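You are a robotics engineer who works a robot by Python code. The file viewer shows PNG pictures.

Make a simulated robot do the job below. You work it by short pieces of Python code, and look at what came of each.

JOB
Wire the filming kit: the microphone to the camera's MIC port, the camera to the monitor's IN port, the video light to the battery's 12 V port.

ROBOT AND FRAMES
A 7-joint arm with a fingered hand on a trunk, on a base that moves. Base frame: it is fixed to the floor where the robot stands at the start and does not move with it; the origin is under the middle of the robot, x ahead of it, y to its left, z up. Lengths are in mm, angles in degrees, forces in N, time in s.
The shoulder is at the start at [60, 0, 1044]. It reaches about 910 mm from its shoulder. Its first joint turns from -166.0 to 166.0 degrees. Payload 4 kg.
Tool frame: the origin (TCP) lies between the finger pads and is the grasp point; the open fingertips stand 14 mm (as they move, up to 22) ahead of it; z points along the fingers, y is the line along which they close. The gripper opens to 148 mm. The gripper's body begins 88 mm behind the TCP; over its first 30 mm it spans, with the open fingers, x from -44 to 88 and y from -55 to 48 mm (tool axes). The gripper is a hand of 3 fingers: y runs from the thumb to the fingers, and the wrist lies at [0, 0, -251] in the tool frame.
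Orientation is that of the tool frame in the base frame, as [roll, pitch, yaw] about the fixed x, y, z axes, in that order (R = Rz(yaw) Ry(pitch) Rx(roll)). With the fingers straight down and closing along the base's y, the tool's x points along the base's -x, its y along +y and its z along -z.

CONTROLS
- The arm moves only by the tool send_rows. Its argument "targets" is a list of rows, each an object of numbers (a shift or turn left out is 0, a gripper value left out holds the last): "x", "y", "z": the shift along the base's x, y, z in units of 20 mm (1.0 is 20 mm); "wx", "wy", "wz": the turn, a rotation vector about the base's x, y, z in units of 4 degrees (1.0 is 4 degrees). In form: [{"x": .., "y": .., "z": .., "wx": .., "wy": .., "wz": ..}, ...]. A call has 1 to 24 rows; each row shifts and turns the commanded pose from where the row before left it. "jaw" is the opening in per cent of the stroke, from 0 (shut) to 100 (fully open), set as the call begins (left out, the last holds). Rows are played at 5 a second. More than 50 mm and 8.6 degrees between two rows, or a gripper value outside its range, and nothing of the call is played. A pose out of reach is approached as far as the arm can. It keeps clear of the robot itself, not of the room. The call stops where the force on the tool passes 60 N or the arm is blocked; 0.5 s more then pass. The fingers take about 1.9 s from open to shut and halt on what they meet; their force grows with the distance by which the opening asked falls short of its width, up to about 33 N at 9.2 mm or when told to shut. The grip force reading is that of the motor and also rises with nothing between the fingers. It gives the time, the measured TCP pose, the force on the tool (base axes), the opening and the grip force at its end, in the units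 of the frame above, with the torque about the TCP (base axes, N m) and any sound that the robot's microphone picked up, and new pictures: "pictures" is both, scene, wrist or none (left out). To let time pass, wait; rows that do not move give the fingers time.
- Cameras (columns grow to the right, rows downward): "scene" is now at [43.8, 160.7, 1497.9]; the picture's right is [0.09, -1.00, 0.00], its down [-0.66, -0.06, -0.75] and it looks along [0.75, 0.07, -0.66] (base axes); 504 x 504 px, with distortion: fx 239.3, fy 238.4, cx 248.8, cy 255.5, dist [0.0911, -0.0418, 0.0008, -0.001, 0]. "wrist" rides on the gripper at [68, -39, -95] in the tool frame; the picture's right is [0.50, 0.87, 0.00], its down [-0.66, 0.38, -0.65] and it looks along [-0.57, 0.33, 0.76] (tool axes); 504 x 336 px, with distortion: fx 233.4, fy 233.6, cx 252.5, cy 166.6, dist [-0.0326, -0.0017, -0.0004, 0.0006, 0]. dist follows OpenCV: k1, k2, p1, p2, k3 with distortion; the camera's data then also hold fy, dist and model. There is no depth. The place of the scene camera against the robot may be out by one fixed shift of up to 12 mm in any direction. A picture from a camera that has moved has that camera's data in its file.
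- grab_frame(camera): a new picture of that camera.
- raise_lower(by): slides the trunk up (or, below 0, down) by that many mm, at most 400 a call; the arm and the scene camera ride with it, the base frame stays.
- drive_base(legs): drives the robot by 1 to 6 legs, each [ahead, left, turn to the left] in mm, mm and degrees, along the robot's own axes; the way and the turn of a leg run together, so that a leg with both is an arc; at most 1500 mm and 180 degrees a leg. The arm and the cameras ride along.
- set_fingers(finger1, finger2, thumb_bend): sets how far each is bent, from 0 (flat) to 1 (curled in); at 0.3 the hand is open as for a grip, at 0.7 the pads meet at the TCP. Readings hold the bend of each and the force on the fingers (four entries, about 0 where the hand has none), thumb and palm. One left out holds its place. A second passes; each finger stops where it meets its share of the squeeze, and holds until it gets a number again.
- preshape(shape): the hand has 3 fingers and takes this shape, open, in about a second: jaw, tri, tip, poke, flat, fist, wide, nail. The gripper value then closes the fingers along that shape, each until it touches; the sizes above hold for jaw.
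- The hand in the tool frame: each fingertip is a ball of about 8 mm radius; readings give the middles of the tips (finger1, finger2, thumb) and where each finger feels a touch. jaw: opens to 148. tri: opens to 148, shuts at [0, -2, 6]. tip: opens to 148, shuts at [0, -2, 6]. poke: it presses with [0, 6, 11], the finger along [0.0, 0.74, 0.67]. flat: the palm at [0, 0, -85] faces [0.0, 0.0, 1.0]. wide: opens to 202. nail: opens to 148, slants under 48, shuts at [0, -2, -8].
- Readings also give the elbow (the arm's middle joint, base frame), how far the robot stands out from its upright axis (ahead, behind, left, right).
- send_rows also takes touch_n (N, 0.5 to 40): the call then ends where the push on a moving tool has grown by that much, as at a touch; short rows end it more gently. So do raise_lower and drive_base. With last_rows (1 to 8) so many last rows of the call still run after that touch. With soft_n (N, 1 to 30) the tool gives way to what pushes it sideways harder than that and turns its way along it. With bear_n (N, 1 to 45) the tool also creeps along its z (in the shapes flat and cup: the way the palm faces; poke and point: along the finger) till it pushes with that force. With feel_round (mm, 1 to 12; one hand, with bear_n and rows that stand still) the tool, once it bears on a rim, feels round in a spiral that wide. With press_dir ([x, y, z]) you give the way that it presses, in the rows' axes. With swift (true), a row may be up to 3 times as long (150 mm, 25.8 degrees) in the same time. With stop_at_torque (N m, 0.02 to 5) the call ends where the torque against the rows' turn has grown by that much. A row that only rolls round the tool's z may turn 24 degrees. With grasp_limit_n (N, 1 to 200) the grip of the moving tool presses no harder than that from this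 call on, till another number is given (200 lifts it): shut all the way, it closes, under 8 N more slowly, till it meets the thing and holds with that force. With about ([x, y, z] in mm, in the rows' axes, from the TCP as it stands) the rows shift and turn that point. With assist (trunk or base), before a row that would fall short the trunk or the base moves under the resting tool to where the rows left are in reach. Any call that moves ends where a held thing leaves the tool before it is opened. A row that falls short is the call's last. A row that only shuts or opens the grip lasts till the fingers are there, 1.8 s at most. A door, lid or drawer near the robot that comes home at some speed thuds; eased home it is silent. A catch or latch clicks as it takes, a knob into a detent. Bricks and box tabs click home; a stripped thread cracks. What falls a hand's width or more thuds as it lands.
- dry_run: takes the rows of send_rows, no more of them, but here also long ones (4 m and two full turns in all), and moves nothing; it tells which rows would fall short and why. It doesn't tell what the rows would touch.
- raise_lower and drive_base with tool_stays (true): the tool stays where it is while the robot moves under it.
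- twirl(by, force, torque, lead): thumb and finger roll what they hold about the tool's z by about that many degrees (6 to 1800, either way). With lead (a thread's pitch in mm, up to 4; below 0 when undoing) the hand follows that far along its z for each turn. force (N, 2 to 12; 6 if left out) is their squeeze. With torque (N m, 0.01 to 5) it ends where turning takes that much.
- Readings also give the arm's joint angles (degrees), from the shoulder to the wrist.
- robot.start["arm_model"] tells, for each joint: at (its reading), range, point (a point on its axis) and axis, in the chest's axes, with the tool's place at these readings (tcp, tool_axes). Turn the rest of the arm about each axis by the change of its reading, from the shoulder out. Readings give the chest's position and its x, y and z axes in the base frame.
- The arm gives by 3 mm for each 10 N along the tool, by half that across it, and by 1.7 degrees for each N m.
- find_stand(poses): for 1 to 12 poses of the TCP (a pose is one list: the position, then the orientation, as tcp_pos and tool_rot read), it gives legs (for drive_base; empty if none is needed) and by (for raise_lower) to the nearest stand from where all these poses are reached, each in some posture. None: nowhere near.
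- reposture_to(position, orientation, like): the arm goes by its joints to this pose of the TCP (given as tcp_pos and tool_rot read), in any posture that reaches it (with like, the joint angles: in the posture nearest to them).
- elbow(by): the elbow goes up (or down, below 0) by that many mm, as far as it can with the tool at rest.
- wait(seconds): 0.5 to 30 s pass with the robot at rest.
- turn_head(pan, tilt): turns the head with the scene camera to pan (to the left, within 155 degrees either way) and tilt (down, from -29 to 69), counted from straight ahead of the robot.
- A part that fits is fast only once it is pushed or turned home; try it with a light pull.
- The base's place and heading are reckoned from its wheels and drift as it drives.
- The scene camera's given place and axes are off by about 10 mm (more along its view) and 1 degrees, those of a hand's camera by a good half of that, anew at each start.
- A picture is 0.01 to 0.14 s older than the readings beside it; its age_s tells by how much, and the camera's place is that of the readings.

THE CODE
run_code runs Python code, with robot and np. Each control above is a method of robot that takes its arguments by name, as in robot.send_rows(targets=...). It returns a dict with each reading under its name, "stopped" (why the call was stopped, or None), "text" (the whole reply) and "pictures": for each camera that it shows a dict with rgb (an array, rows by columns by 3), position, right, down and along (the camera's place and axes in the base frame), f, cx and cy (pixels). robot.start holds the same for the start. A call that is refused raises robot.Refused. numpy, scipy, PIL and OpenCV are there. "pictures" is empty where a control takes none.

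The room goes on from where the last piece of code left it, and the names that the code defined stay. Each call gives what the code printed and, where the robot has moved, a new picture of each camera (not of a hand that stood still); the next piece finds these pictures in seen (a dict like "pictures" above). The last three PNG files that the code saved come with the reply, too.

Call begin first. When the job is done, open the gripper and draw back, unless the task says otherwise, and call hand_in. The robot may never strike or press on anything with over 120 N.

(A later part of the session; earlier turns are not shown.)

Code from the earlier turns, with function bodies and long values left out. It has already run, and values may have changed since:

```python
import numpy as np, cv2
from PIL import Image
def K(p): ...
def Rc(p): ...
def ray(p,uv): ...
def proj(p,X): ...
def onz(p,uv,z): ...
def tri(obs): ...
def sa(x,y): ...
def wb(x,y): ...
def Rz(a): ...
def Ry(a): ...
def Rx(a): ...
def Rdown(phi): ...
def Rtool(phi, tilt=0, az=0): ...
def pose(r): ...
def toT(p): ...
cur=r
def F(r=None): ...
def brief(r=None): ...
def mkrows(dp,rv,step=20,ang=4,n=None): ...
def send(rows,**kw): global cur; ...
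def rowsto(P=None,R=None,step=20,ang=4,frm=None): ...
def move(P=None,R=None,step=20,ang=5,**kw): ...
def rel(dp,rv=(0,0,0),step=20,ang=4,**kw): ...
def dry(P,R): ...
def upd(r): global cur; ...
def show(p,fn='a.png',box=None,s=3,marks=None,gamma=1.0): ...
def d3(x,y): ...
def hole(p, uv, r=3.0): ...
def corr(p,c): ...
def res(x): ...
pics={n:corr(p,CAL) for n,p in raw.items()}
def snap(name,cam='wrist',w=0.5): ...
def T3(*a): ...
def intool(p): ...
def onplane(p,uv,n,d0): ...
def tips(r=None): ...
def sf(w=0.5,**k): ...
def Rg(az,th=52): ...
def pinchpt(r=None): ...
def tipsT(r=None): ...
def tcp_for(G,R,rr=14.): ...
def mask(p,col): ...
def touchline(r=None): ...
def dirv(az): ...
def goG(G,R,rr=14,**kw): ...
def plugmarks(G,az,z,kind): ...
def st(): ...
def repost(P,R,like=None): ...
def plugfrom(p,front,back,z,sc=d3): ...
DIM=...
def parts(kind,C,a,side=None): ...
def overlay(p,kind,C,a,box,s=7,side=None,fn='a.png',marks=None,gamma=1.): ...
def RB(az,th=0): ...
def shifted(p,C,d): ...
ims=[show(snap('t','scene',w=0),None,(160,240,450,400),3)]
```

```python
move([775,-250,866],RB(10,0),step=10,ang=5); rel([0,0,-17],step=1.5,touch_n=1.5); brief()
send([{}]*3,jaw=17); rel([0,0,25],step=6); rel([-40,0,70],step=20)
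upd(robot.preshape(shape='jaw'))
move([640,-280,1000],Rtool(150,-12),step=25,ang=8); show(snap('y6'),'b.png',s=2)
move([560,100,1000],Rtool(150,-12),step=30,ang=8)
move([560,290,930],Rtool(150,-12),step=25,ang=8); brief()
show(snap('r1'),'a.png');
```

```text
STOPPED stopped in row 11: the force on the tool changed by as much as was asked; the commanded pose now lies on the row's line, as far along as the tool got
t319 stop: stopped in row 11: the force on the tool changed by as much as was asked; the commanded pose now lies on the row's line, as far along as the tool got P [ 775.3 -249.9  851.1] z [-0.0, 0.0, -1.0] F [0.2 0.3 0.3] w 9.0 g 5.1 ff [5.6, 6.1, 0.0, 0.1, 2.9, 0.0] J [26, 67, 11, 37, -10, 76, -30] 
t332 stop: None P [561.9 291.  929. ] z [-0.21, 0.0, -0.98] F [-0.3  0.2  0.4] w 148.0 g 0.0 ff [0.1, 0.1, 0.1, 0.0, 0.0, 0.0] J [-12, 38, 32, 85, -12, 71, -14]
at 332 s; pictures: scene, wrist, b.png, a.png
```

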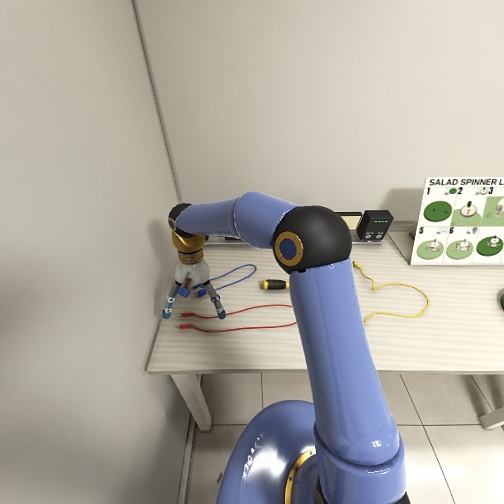

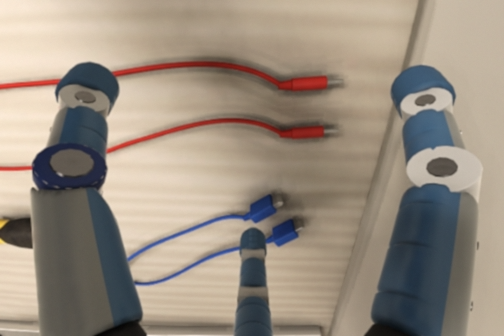

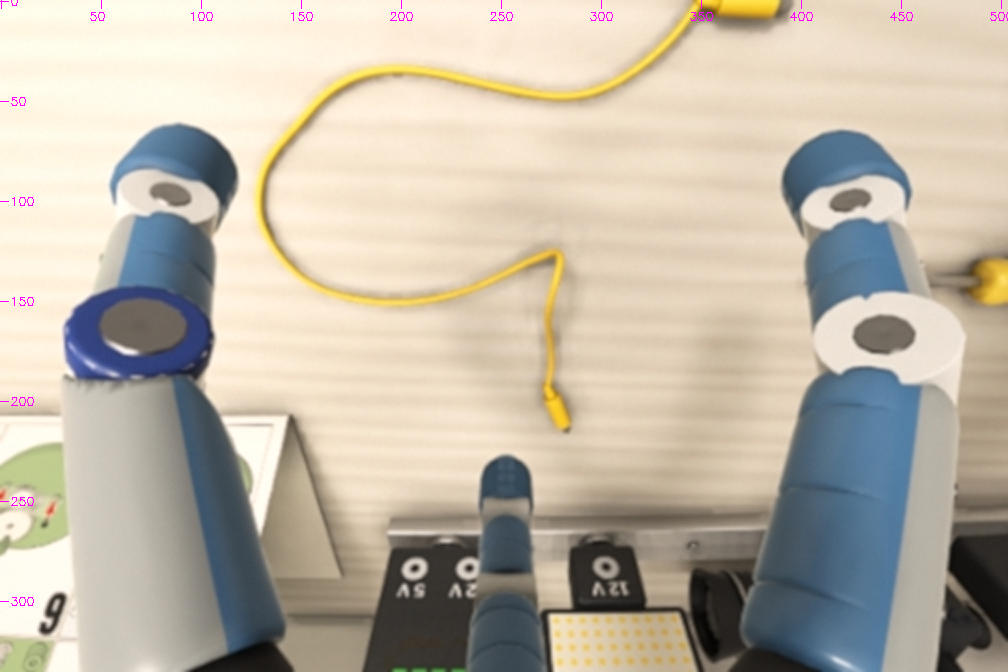

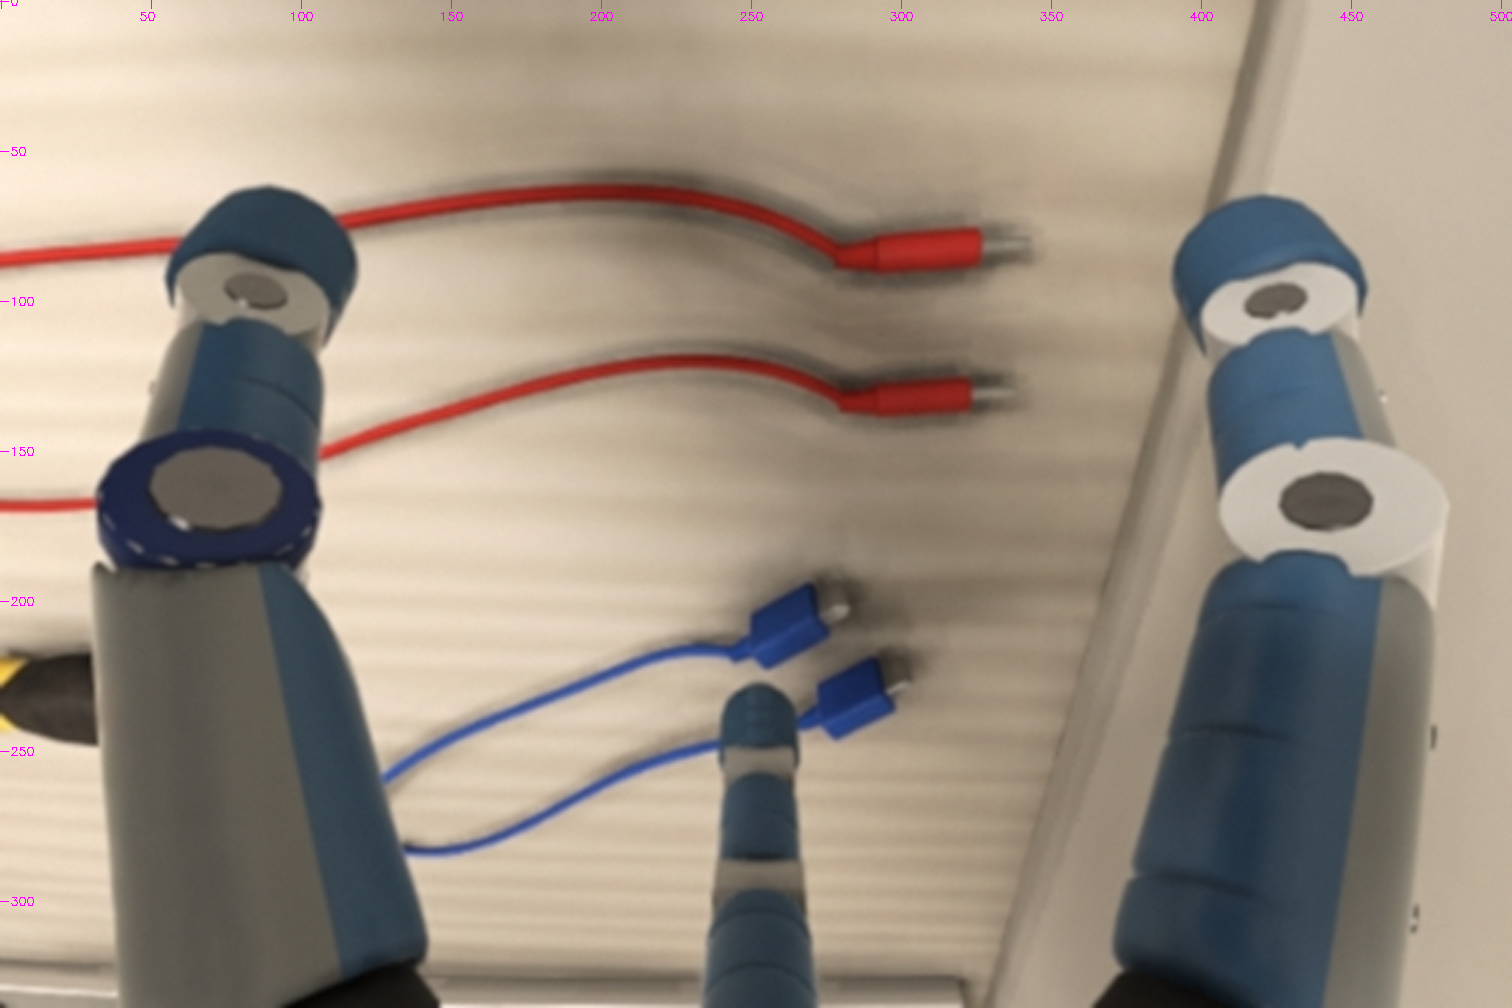

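```python
p=pics['p1']
# top faces of the standing plugs (z=870) in picture p1
Cb1,azb1=plugfrom(p,(313.5,64),(286,84),870,sc=lambda x,y:(x,y))
Cb2,azb2=plugfrom(p,(336.3,107.3),(310.5,124),870,sc=lambda x,y:(x,y))
Cb1[2]=Cb2[2]=860
o=overlay(pics['r1'],'b',Cb2,dirv(azb2),(230,180,320,260),8,side=[0,0,1],fn=None)
o2=overlay(pics['p1'],'b',Cb2,dirv(azb2),(270,60,360,140),8,side=[0,0,1],fn=None)
Image.fromarray(np.hstack([o,o2])).save('b.png')
send([{}]*2,jaw=19)
R=Rtool(azb2+60,0); e=dirv(azb2-90)
P=Cb2-6.5*e; P[2]=915
move(P,R,step=15,ang=5); move(P+[0,0,-25],R,step=8); brief()
p=snap('t'); overlay(p,'b',Cb2,dirv(azb2),(180,90,340,230),side=[0,0,1]);
```

```text
centre [647.5 298.2 870. ] az 127.1 len 24.6
centre [679.9 321.5 870. ] az 127.0 len 24.2
t339 stop: None P [673.6 316.  889.9] z [0.0, -0.0, -1.0] F [-0.4 -0.2  0.8] w 27.5 g 0.1 ff [0.0, 0.0, 0.0, 0.1, 0.0, 0.1] J [-15, 52, 34, 66, -28, 69, -49]
at 339 s; pictures: scene, wrist, b.png, a.png
```

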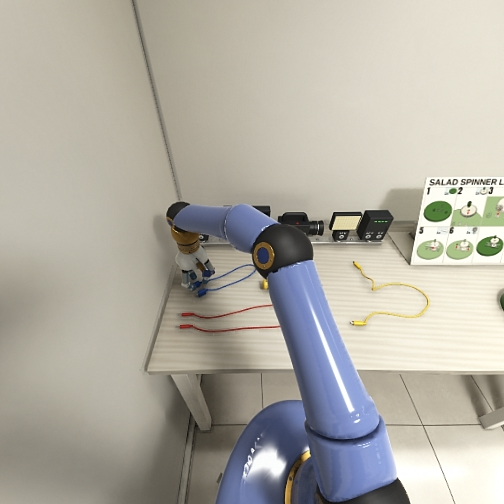

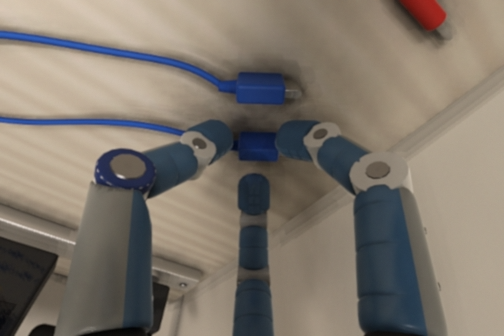

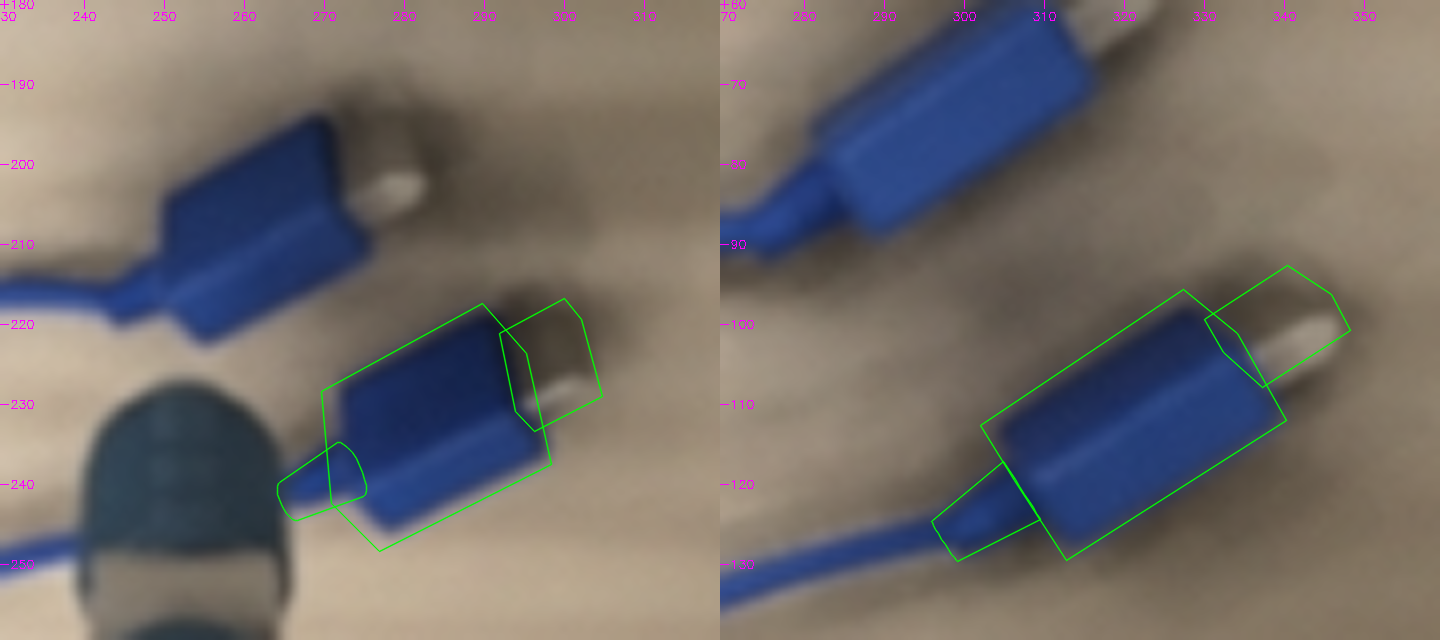

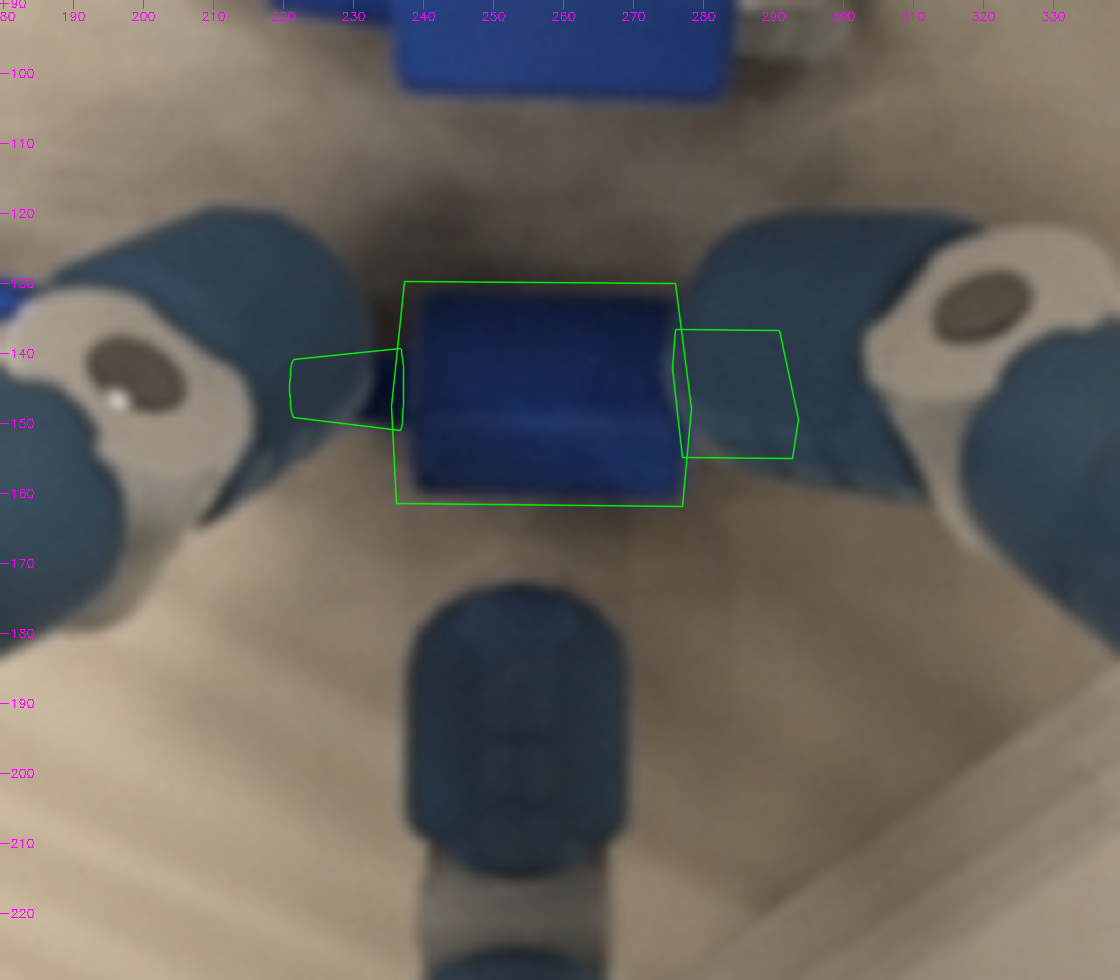

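```python
DIM['b'].update(L=24.5,W=9.2,H=5,pl=9,pw=6.5,ph=2.1,b0=3.4,b1=2.4)
rel(dirv(azb2)*.8+[0,0,-15],step=4,touch_n=2); rel([0,0,-8.5],step=1.5,touch_n=1.5); brief()
send([{}]*5,jaw=0,grasp_limit_n=6); st()
ims=[show(snap('t',w=0),None,(190,100,320,220),5)]
rel([0,0,30],step=6); st()
ims.append(show(snap('t',w=0),None,(190,100,320,220),5))
Image.fromarray(np.hstack(ims)).save('a.png')
```

```text
t342 stop: None P [673.  317.6 866.5] z [0.0, -0.0, -1.0] F [-0.2 -0.3 -0.1] w 27.5 g 0.0 ff [0.0, 0.0, 0.0, 0.0, 0.1, 0.0] J [-16, 54, 33, 67, -29, 66, -48] 
   ff [2.9, 7.2, 0.1, 0.1, 4.6, 0.0] g 6.2 w 11.6 tips [[9.8, 3.9, 4.3], [-12.8, 8.9, 6.6], [-0.2, -12.1, 4.2]] F [0.  0.  0.3] touch [[5.5, 7.1, 6.7], [-9.1, 6.3, 5.8], [-4.0, -7.8, 6.0]]
   ff [2.7, 7.6, 0.0, 0.0, 5.6, 0.1] g 6.6 w 12.1 tips [[9.2, 6.2, 5.2], [-13.7, 8.1, 6.2], [-0.2, -12.1, 4.2]] F [-0.1  0.2 -0.3] touch [[3.9, 7.8, 5.6], [-9.6, 5.3, 5.6], [-3.8, -8.3, 5.2]]
at 345 s; pictures: scene, wrist, a.png
```

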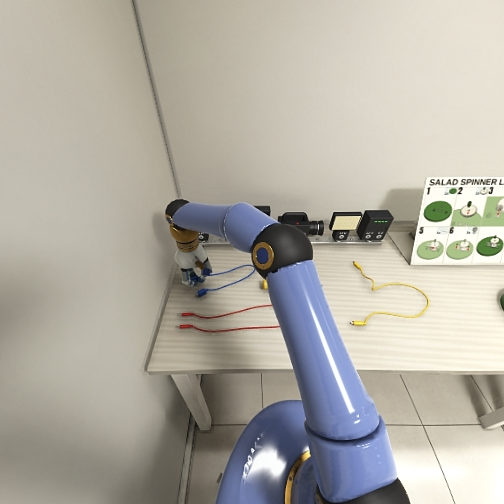

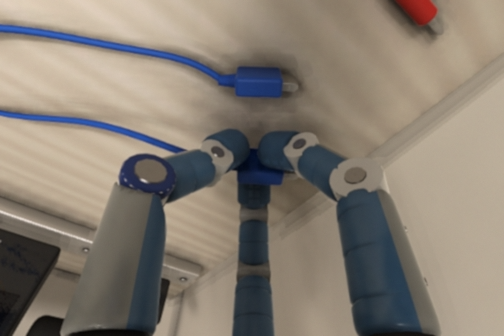

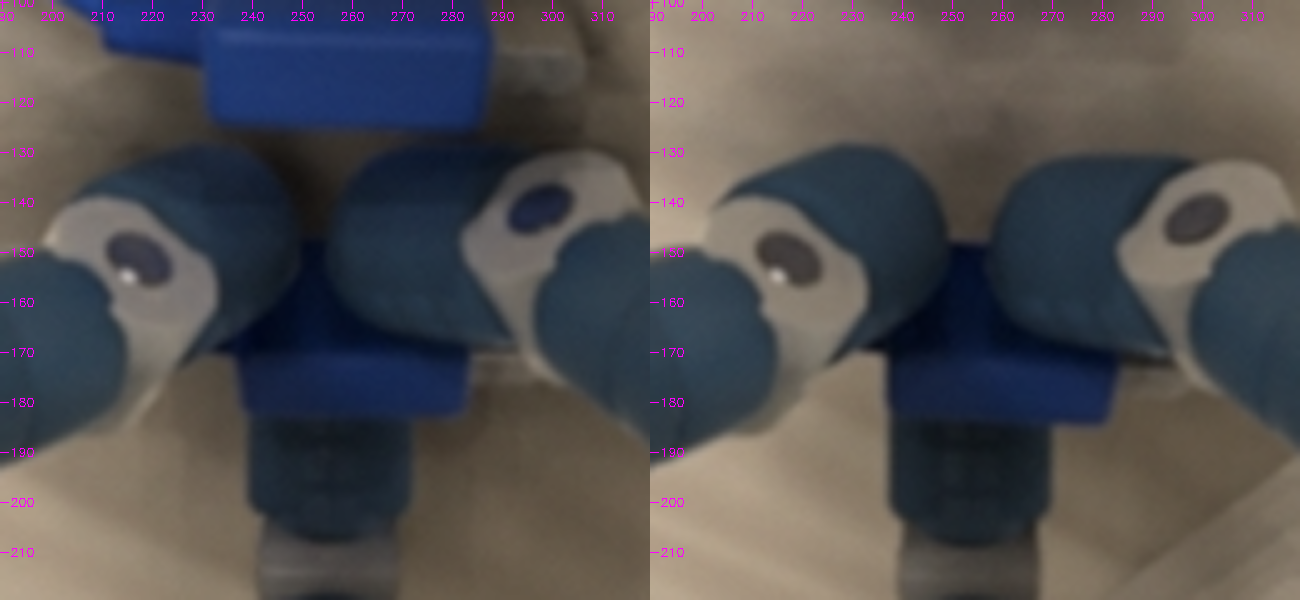

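```python
ims=[]
for P,az in [((720,270,950),90),((730,170,970),50),((760,70,950),20),((790,10,915),0)]:
    move(P,Rtool(az+60,0),step=14,ang=6); brief()
show(snap('t','scene',w=0),'a.png',(160,210,400,350),5);
```

```text
t347 stop: None P [719.9 271.  949.3] z [-0.01, 0.0, -1.0] F [ 0.9  0.1 -0.2] w 12.0 g 5.5 ff [2.3, 7.5, 0.0, 0.0, 5.7, 0.0] J [-15, 52, 26, 52, -21, 80, -24] 
t349 stop: None P [730.3 168.2 971.7] z [-0.0, 0.0, -1.0] F [-0.6  0.  -0.7] w 12.0 g 6.1 ff [2.3, 7.6, 0.0, 0.0, 5.6, 0.0] J [-6, 44, 20, 63, -14, 76, 5] 
t351 stop: None P [759.2  72.4 948.7] z [0.0, -0.01, -1.0] F [-0.   0.3  0.3] w 12.0 g 6.1 ff [2.4, 7.4, 0.1, 0.0, 5.5, 0.1] J [-1, 45, 13, 62, -10, 73, 22] 
t352 stop: None P [790.2  10.3 916. ] z [-0.0, -0.0, -1.0] F [0.5 0.8 0. ] w 11.9 g 6.0 ff [2.4, 7.5, 0.1, 0.1, 5.5, 0.0] J [3, 53, 8, 54, -7, 74, 34]
at 353 s; pictures: scene, wrist, a.png
```

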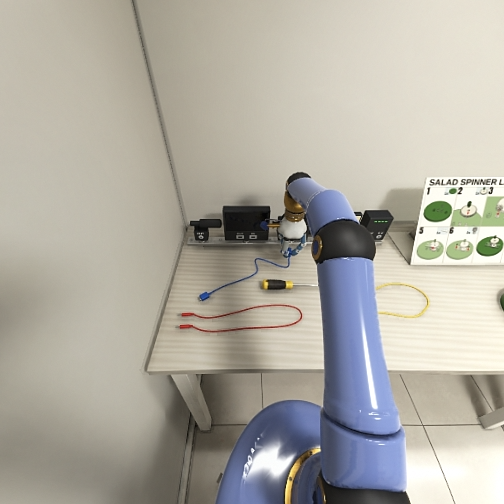

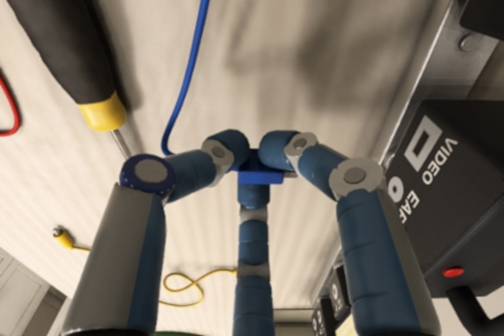

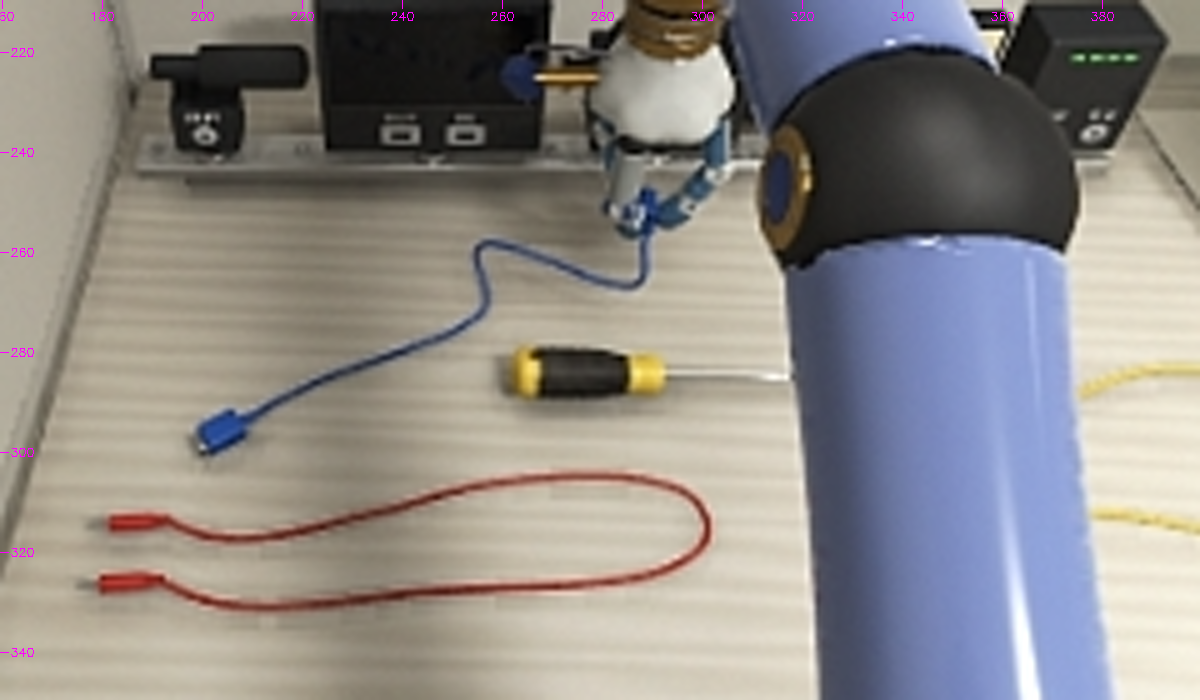

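```python
R=Rtool(60,38,-90)
move([790,20,895],R,step=8,ang=5); brief()
rel([0,0,-20],step=5,touch_n=1.5); 
if not cur['stopped']: rel([0,0,-15],step=1.5,touch_n=1.5)
brief(); st()
ims=[show(snap('t',w=0),None,(190,100,320,220),5)]
send([{}]*3,jaw=24); 
rel([0,14,14],step=3)
ims.append(show(snap('t',w=0),None,(190,100,320,220),5))
rel([0,10,30],step=8)
ims.append(show(snap('t',w=0),None,(190,100,320,220),5))
Image.fromarray(np.hstack(ims)).save('a.png')
```

```text
t355 stop: None P [790.5  20.1 893.5] z [0.0, -0.61, -0.79] F [-0.5 -0.4  1.2] w 11.9 g 6.3 ff [2.6, 7.5, 0.0, 0.0, 5.1, 0.0] J [-20, 63, -9, 46, -29, 82, 52] 
STOPPED stopped in row 6: the force on the tool changed by as much as was asked; the commanded pose now lies on the row's line, as far along as the tool got
t358 stop: stopped in row 6: the force on the tool changed by as much as was asked; the commanded pose now lies on the row's line, as far along as the tool got P [790.4  21.  867.3] z [0.0, -0.61, -0.79] F [-0.5 -1.1  0.1] w 11.8 g 6.0 ff [3.0, 8.0, 0.0, 0.0, 5.8, 0.0] J [-20, 65, -9, 47, -28, 80, 53] 
   ff [3.0, 8.0, 0.0, 0.0, 5.8, 0.0] g 6.0 w 11.8 tips [[10.5, 6.1, 5.0], [-13.7, 8.1, 6.2], [-0.5, -11.1, 5.0]] F [-0.5 -1.1  0.1] touch [[4.9, 9.3, 7.3], [-9.9, 6.2, 5.9], [-3.7, -7.9, 5.2]]
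at 363 s; pictures: scene, wrist, a.png
```

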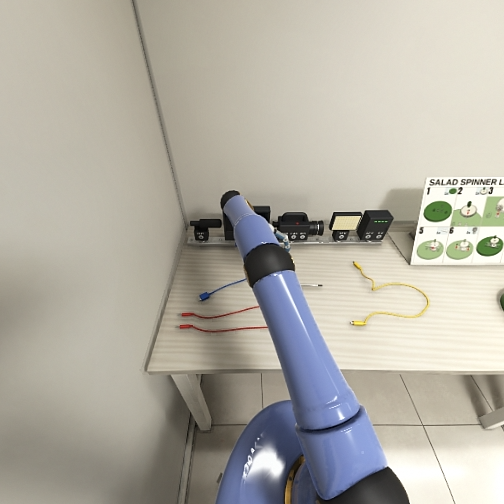

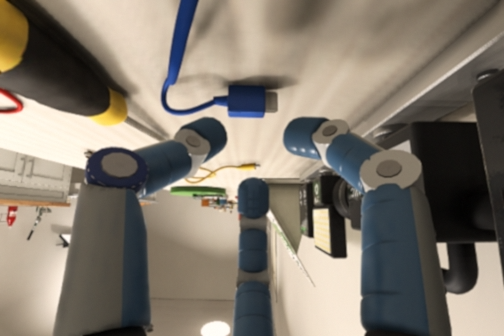

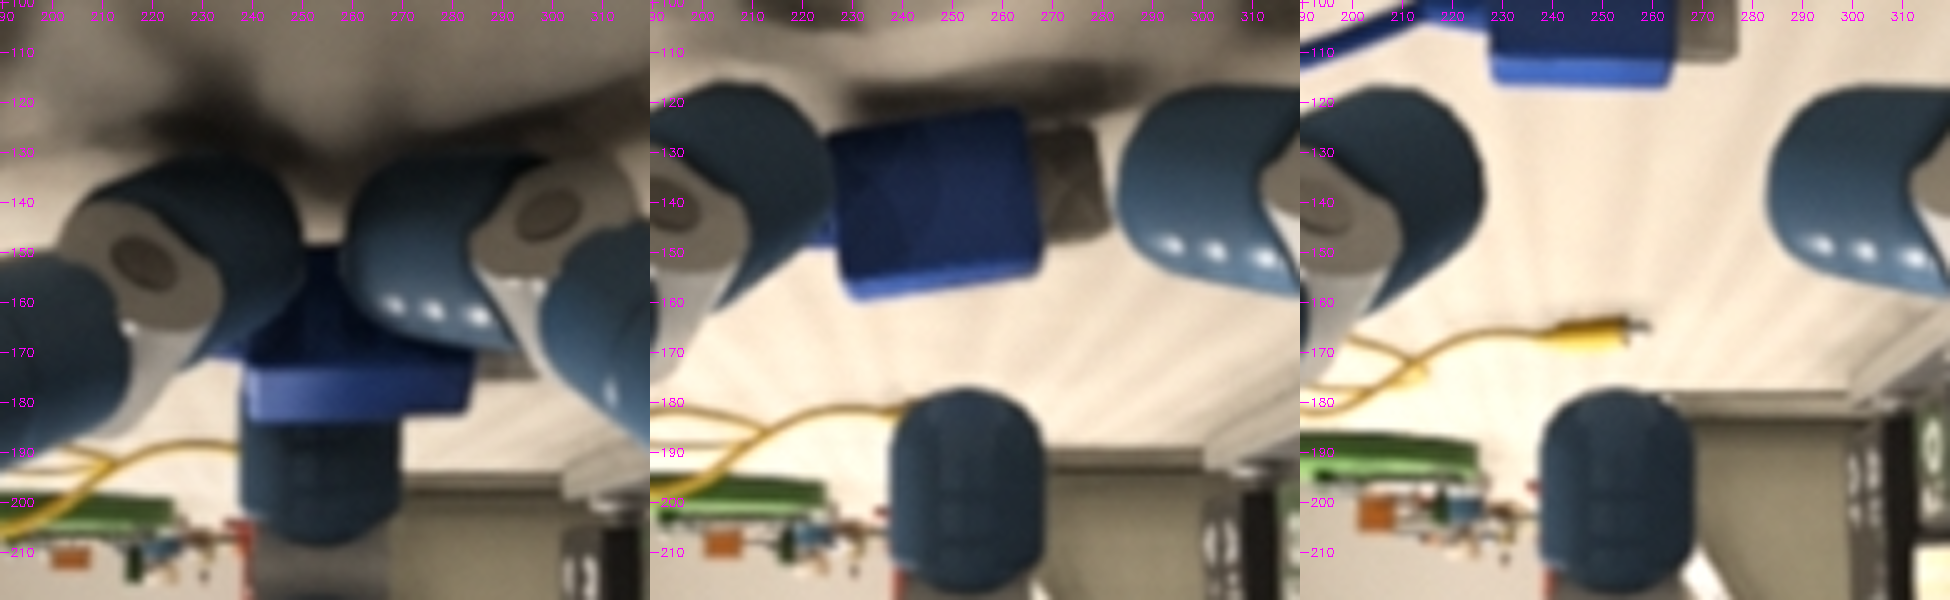

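```python
p=snap('t'); Cb2,azb2=plugfrom(p,(264,114.5),(228,113.5),868.4,sc=lambda x,y:(x,y))
send([{}]*3,jaw=3)
R=Rtool(120,0)
move([Cb2[0],Cb2[1]+26,905],R,step=8,ang=5); move([Cb2[0],Cb2[1]+26,873],step=6,touch_n=2); brief()
ims=[show(snap('t',w=0),None,(150,100,350,260),4)]
rel([0,-30,0],step=2,touch_n=3); brief()
ims.append(show(snap('t',w=0),None,(150,100,350,260),4))
rel([0,0,40],step=8); send([{}]*5,jaw=100)
Image.fromarray(np.hstack(ims)).save('a.png')
move([760,20,930],Rtool(150,-5),step=10); show(snap('b3'),'b.png');
```

```text
centre [785.7  13.5 868.4] az -3.2 len 25.0
t370 stop: None P [784.9  38.7 872.9] z [0.0, -0.0, -1.0] F [-0.3 -0.3  0. ] w 3.2 g 0.1 ff [0.0, 0.0, 0.0, 0.0, 0.0, 0.0] J [4, 55, 17, 59, -15, 68, -19] 
t374 stop: None P [784.1   8.5 872.6] z [0.0, 0.0, -1.0] F [ 0.1  0.6 -0.1] w 3.2 g 0.0 ff [0.0, 0.1, 0.0, 0.0, 0.1, 0.1] J [7, 55, 17, 59, -15, 68, -22]
at 380 s; pictures: scene, wrist, a.png, b.png
```

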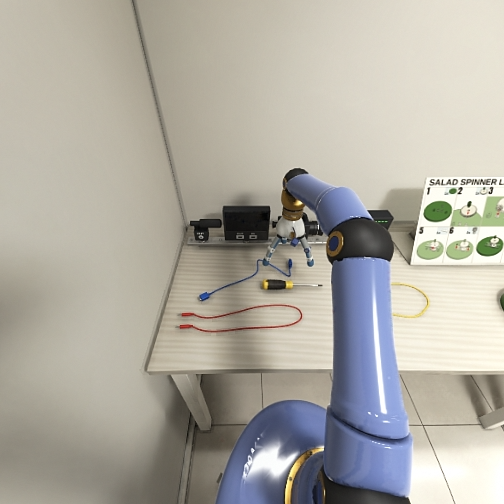

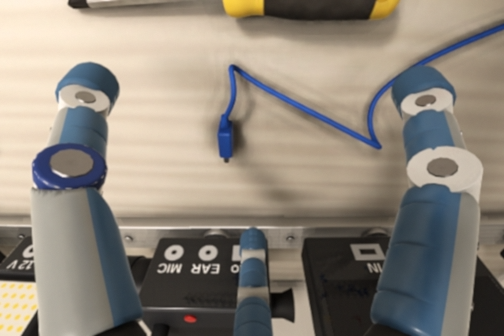

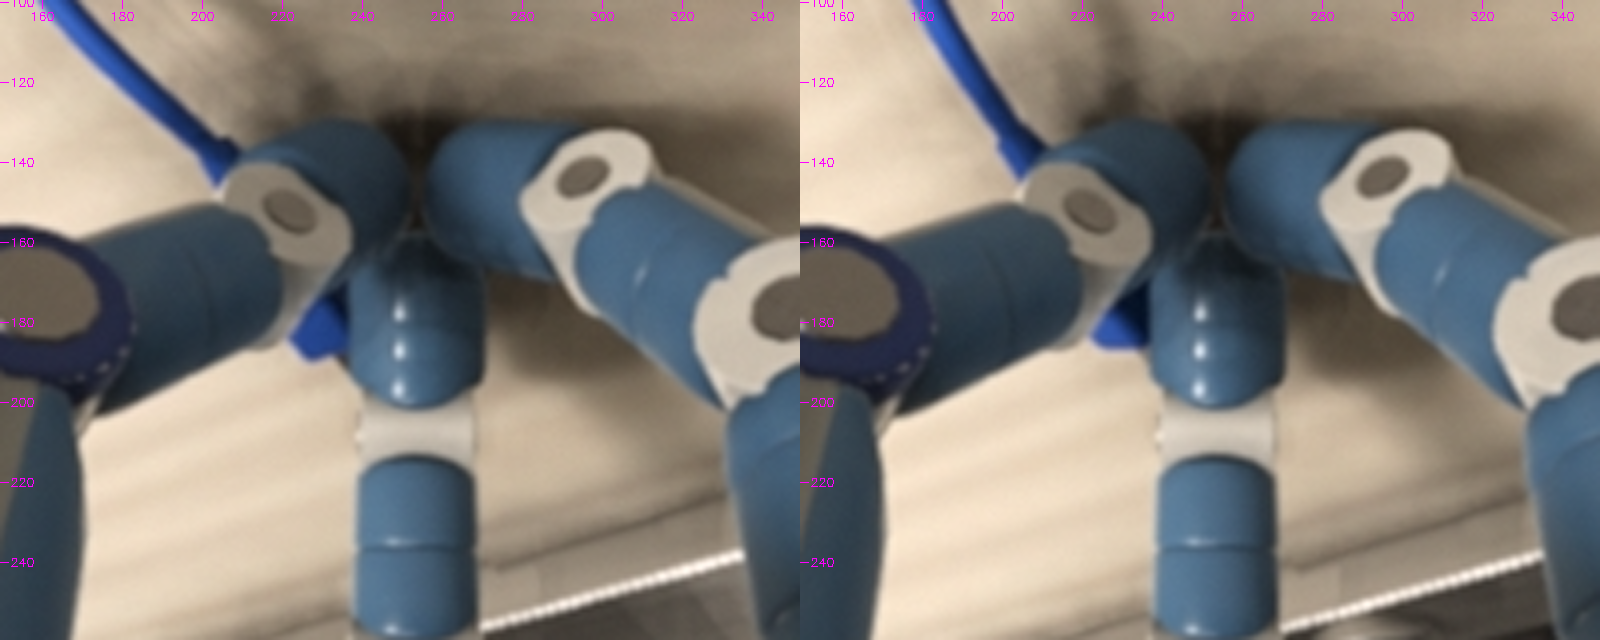

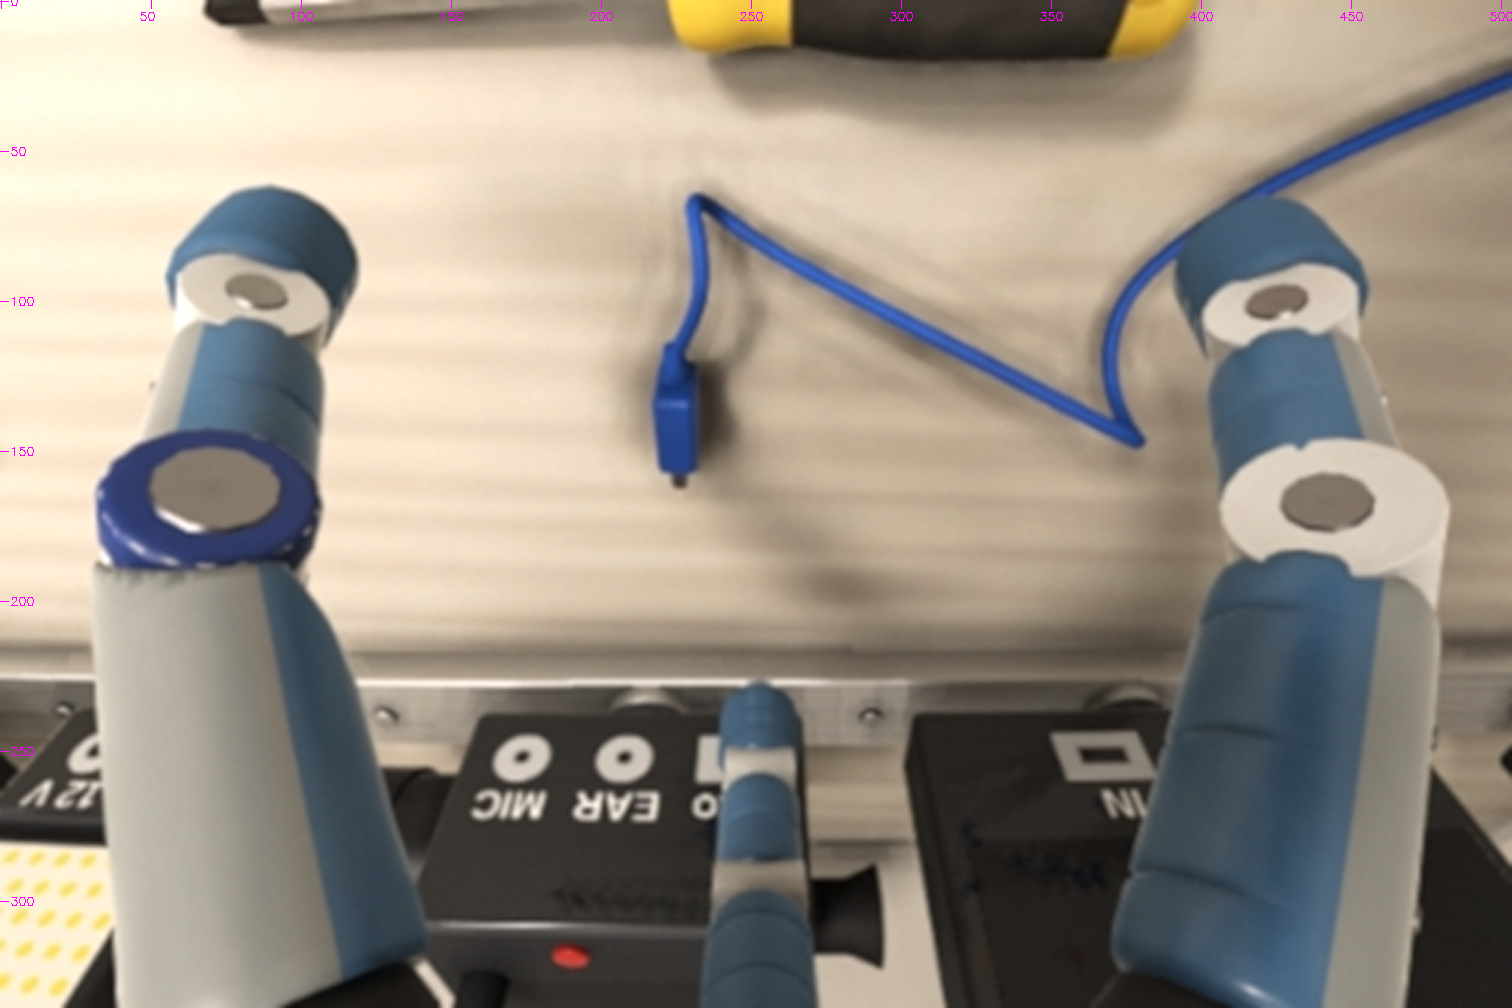

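```python
move([700,200,960],Rtool(150,-12),step=25)
move([660,280,925],Rtool(150,-12),step=20); brief()
p=snap('b4'); show(p,'a.png'); show(p,'b.png',(210,70,330,170),9,gamma=.8);
```

```text
t384 stop: None P [660.  280.5 925.9] z [-0.21, -0.0, -0.98] F [0.1 0.3 0.7] w 148.0 g 0.1 ff [0.0, 0.1, 0.1, 0.0, 0.0, 0.0] J [-15, 53, 27, 57, -15, 84, -23]
at 384 s; pictures: scene, wrist, a.png, b.png
```

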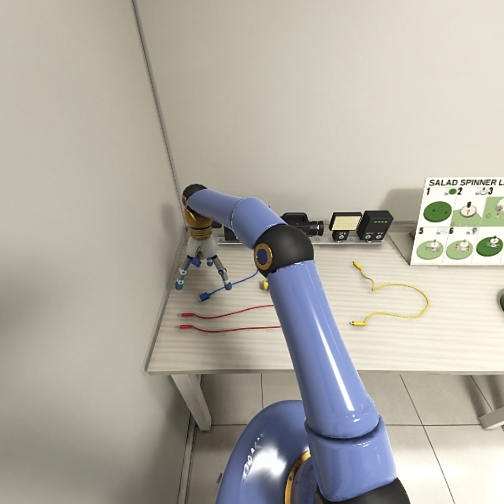

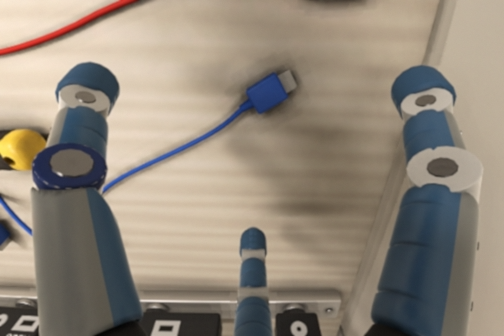

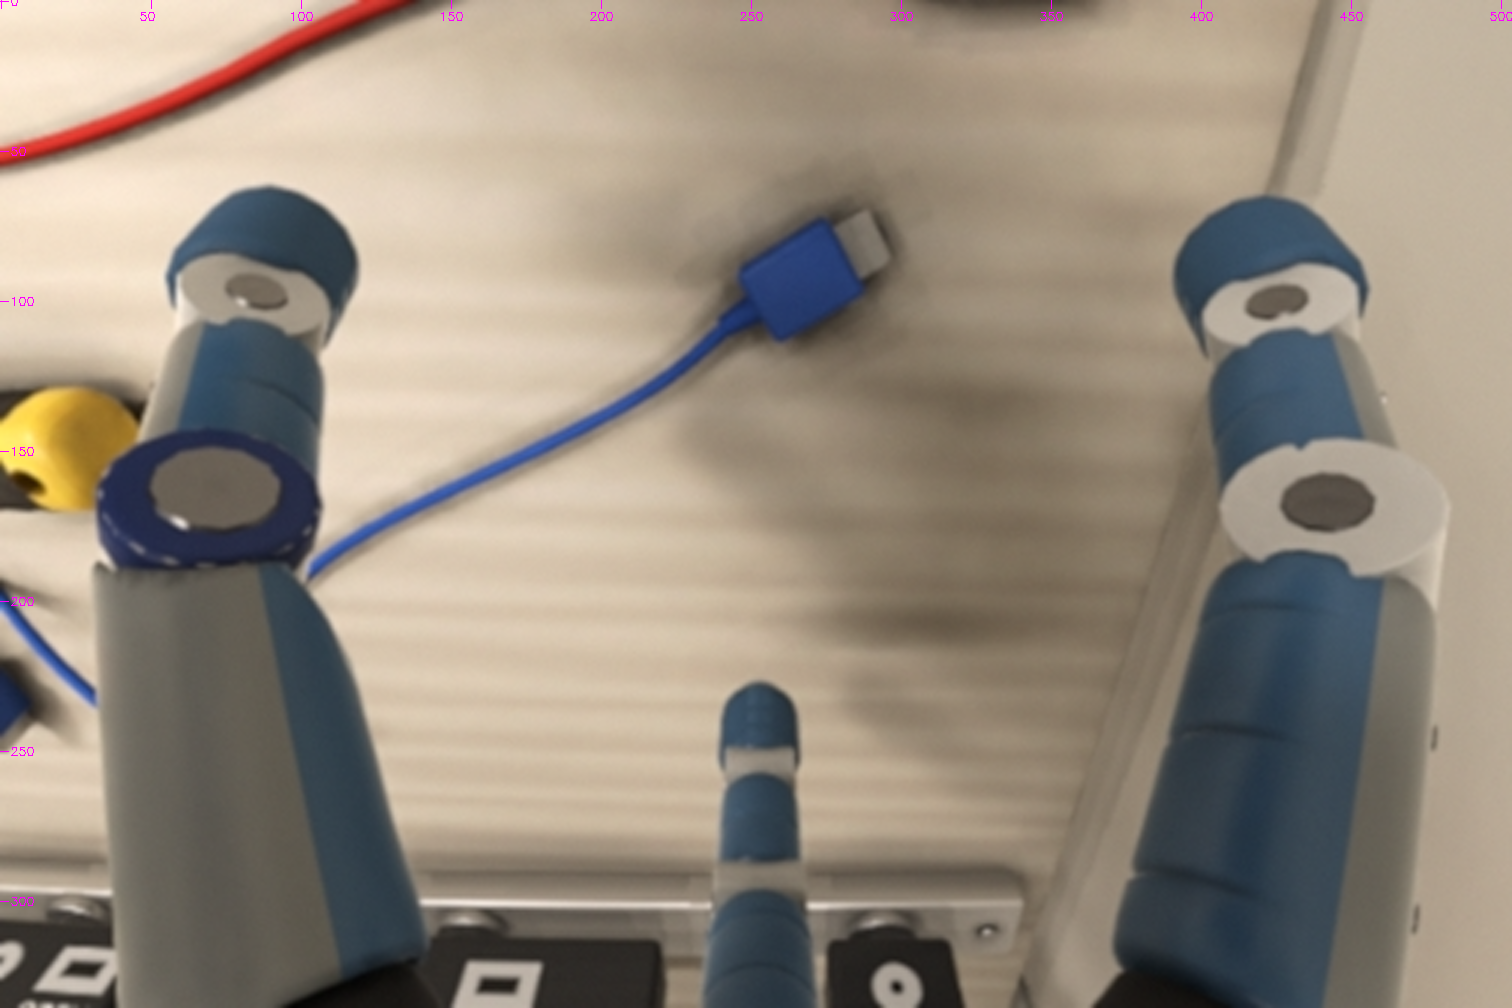

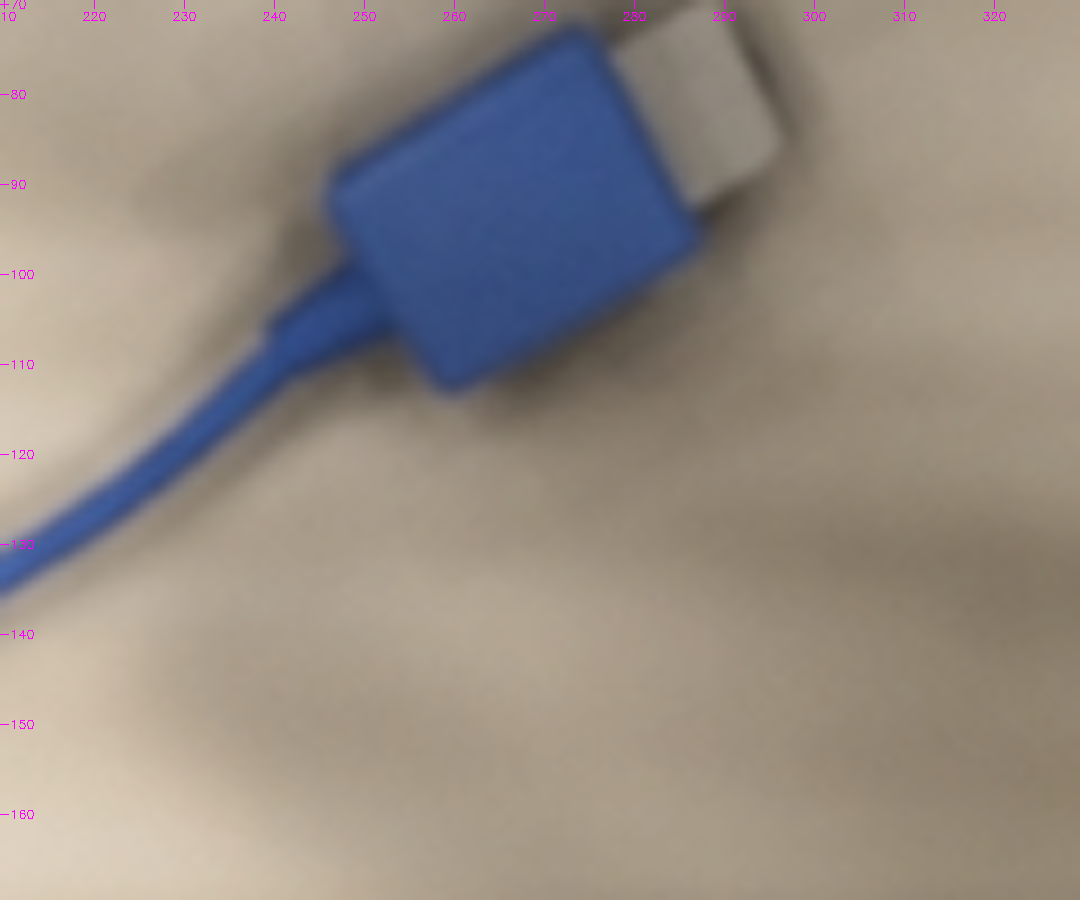

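```python
idt=lambda x,y:(x,y)
Cb1,azb1=plugfrom(pics['b4'],(281.5,84),(252.5,102),860,sc=idt); Cb1[2]=855
upd(robot.preshape(shape='nail')); send([{}]*2,jaw=20)
def Bpose(C,az,kind,dy=0,yp=8.5,ahead=6,z=0):
    G=np.array(C,float)+dirv(az)*(ahead-DIM[kind]['L']/2); R=RB(az+dy); P=G-R@np.array([0,yp,0]); P[2]=z; return P,R
P,R=Bpose(Cb1,azb1,'b',dy=-22,z=890)
move(P,R,step=12,ang=6); move(P+[0,0,-22],R,step=8); brief(); st()
p=snap('t'); overlay(p,'b',Cb1,dirv(azb1),(190,90,350,230));
```

```text
centre [635.8 289.4 860. ] az 122.0 len 24.3
t391 stop: None P [639.6 275.9 866.4] z [-0.0, -0.0, -1.0] F [-0.1 -0.6  0. ] w 30.4 g 0.1 ff [0.1, 0.0, 0.0, 0.0, 0.0, 0.0] J [-10, 46, 32, 84, -27, 59, -51] 
   ff [0.1, 0.0, 0.0, 0.0, 0.0, 0.0] g 0.1 w 30.4 tips [[19.9, 11.0, -8.7], [-19.8, 10.7, -8.4], [-0.3, -23.0, -8.2]] F [-0.1 -0.6  0. ] touch None
at 391 s; pictures: scene, wrist, a.png
```

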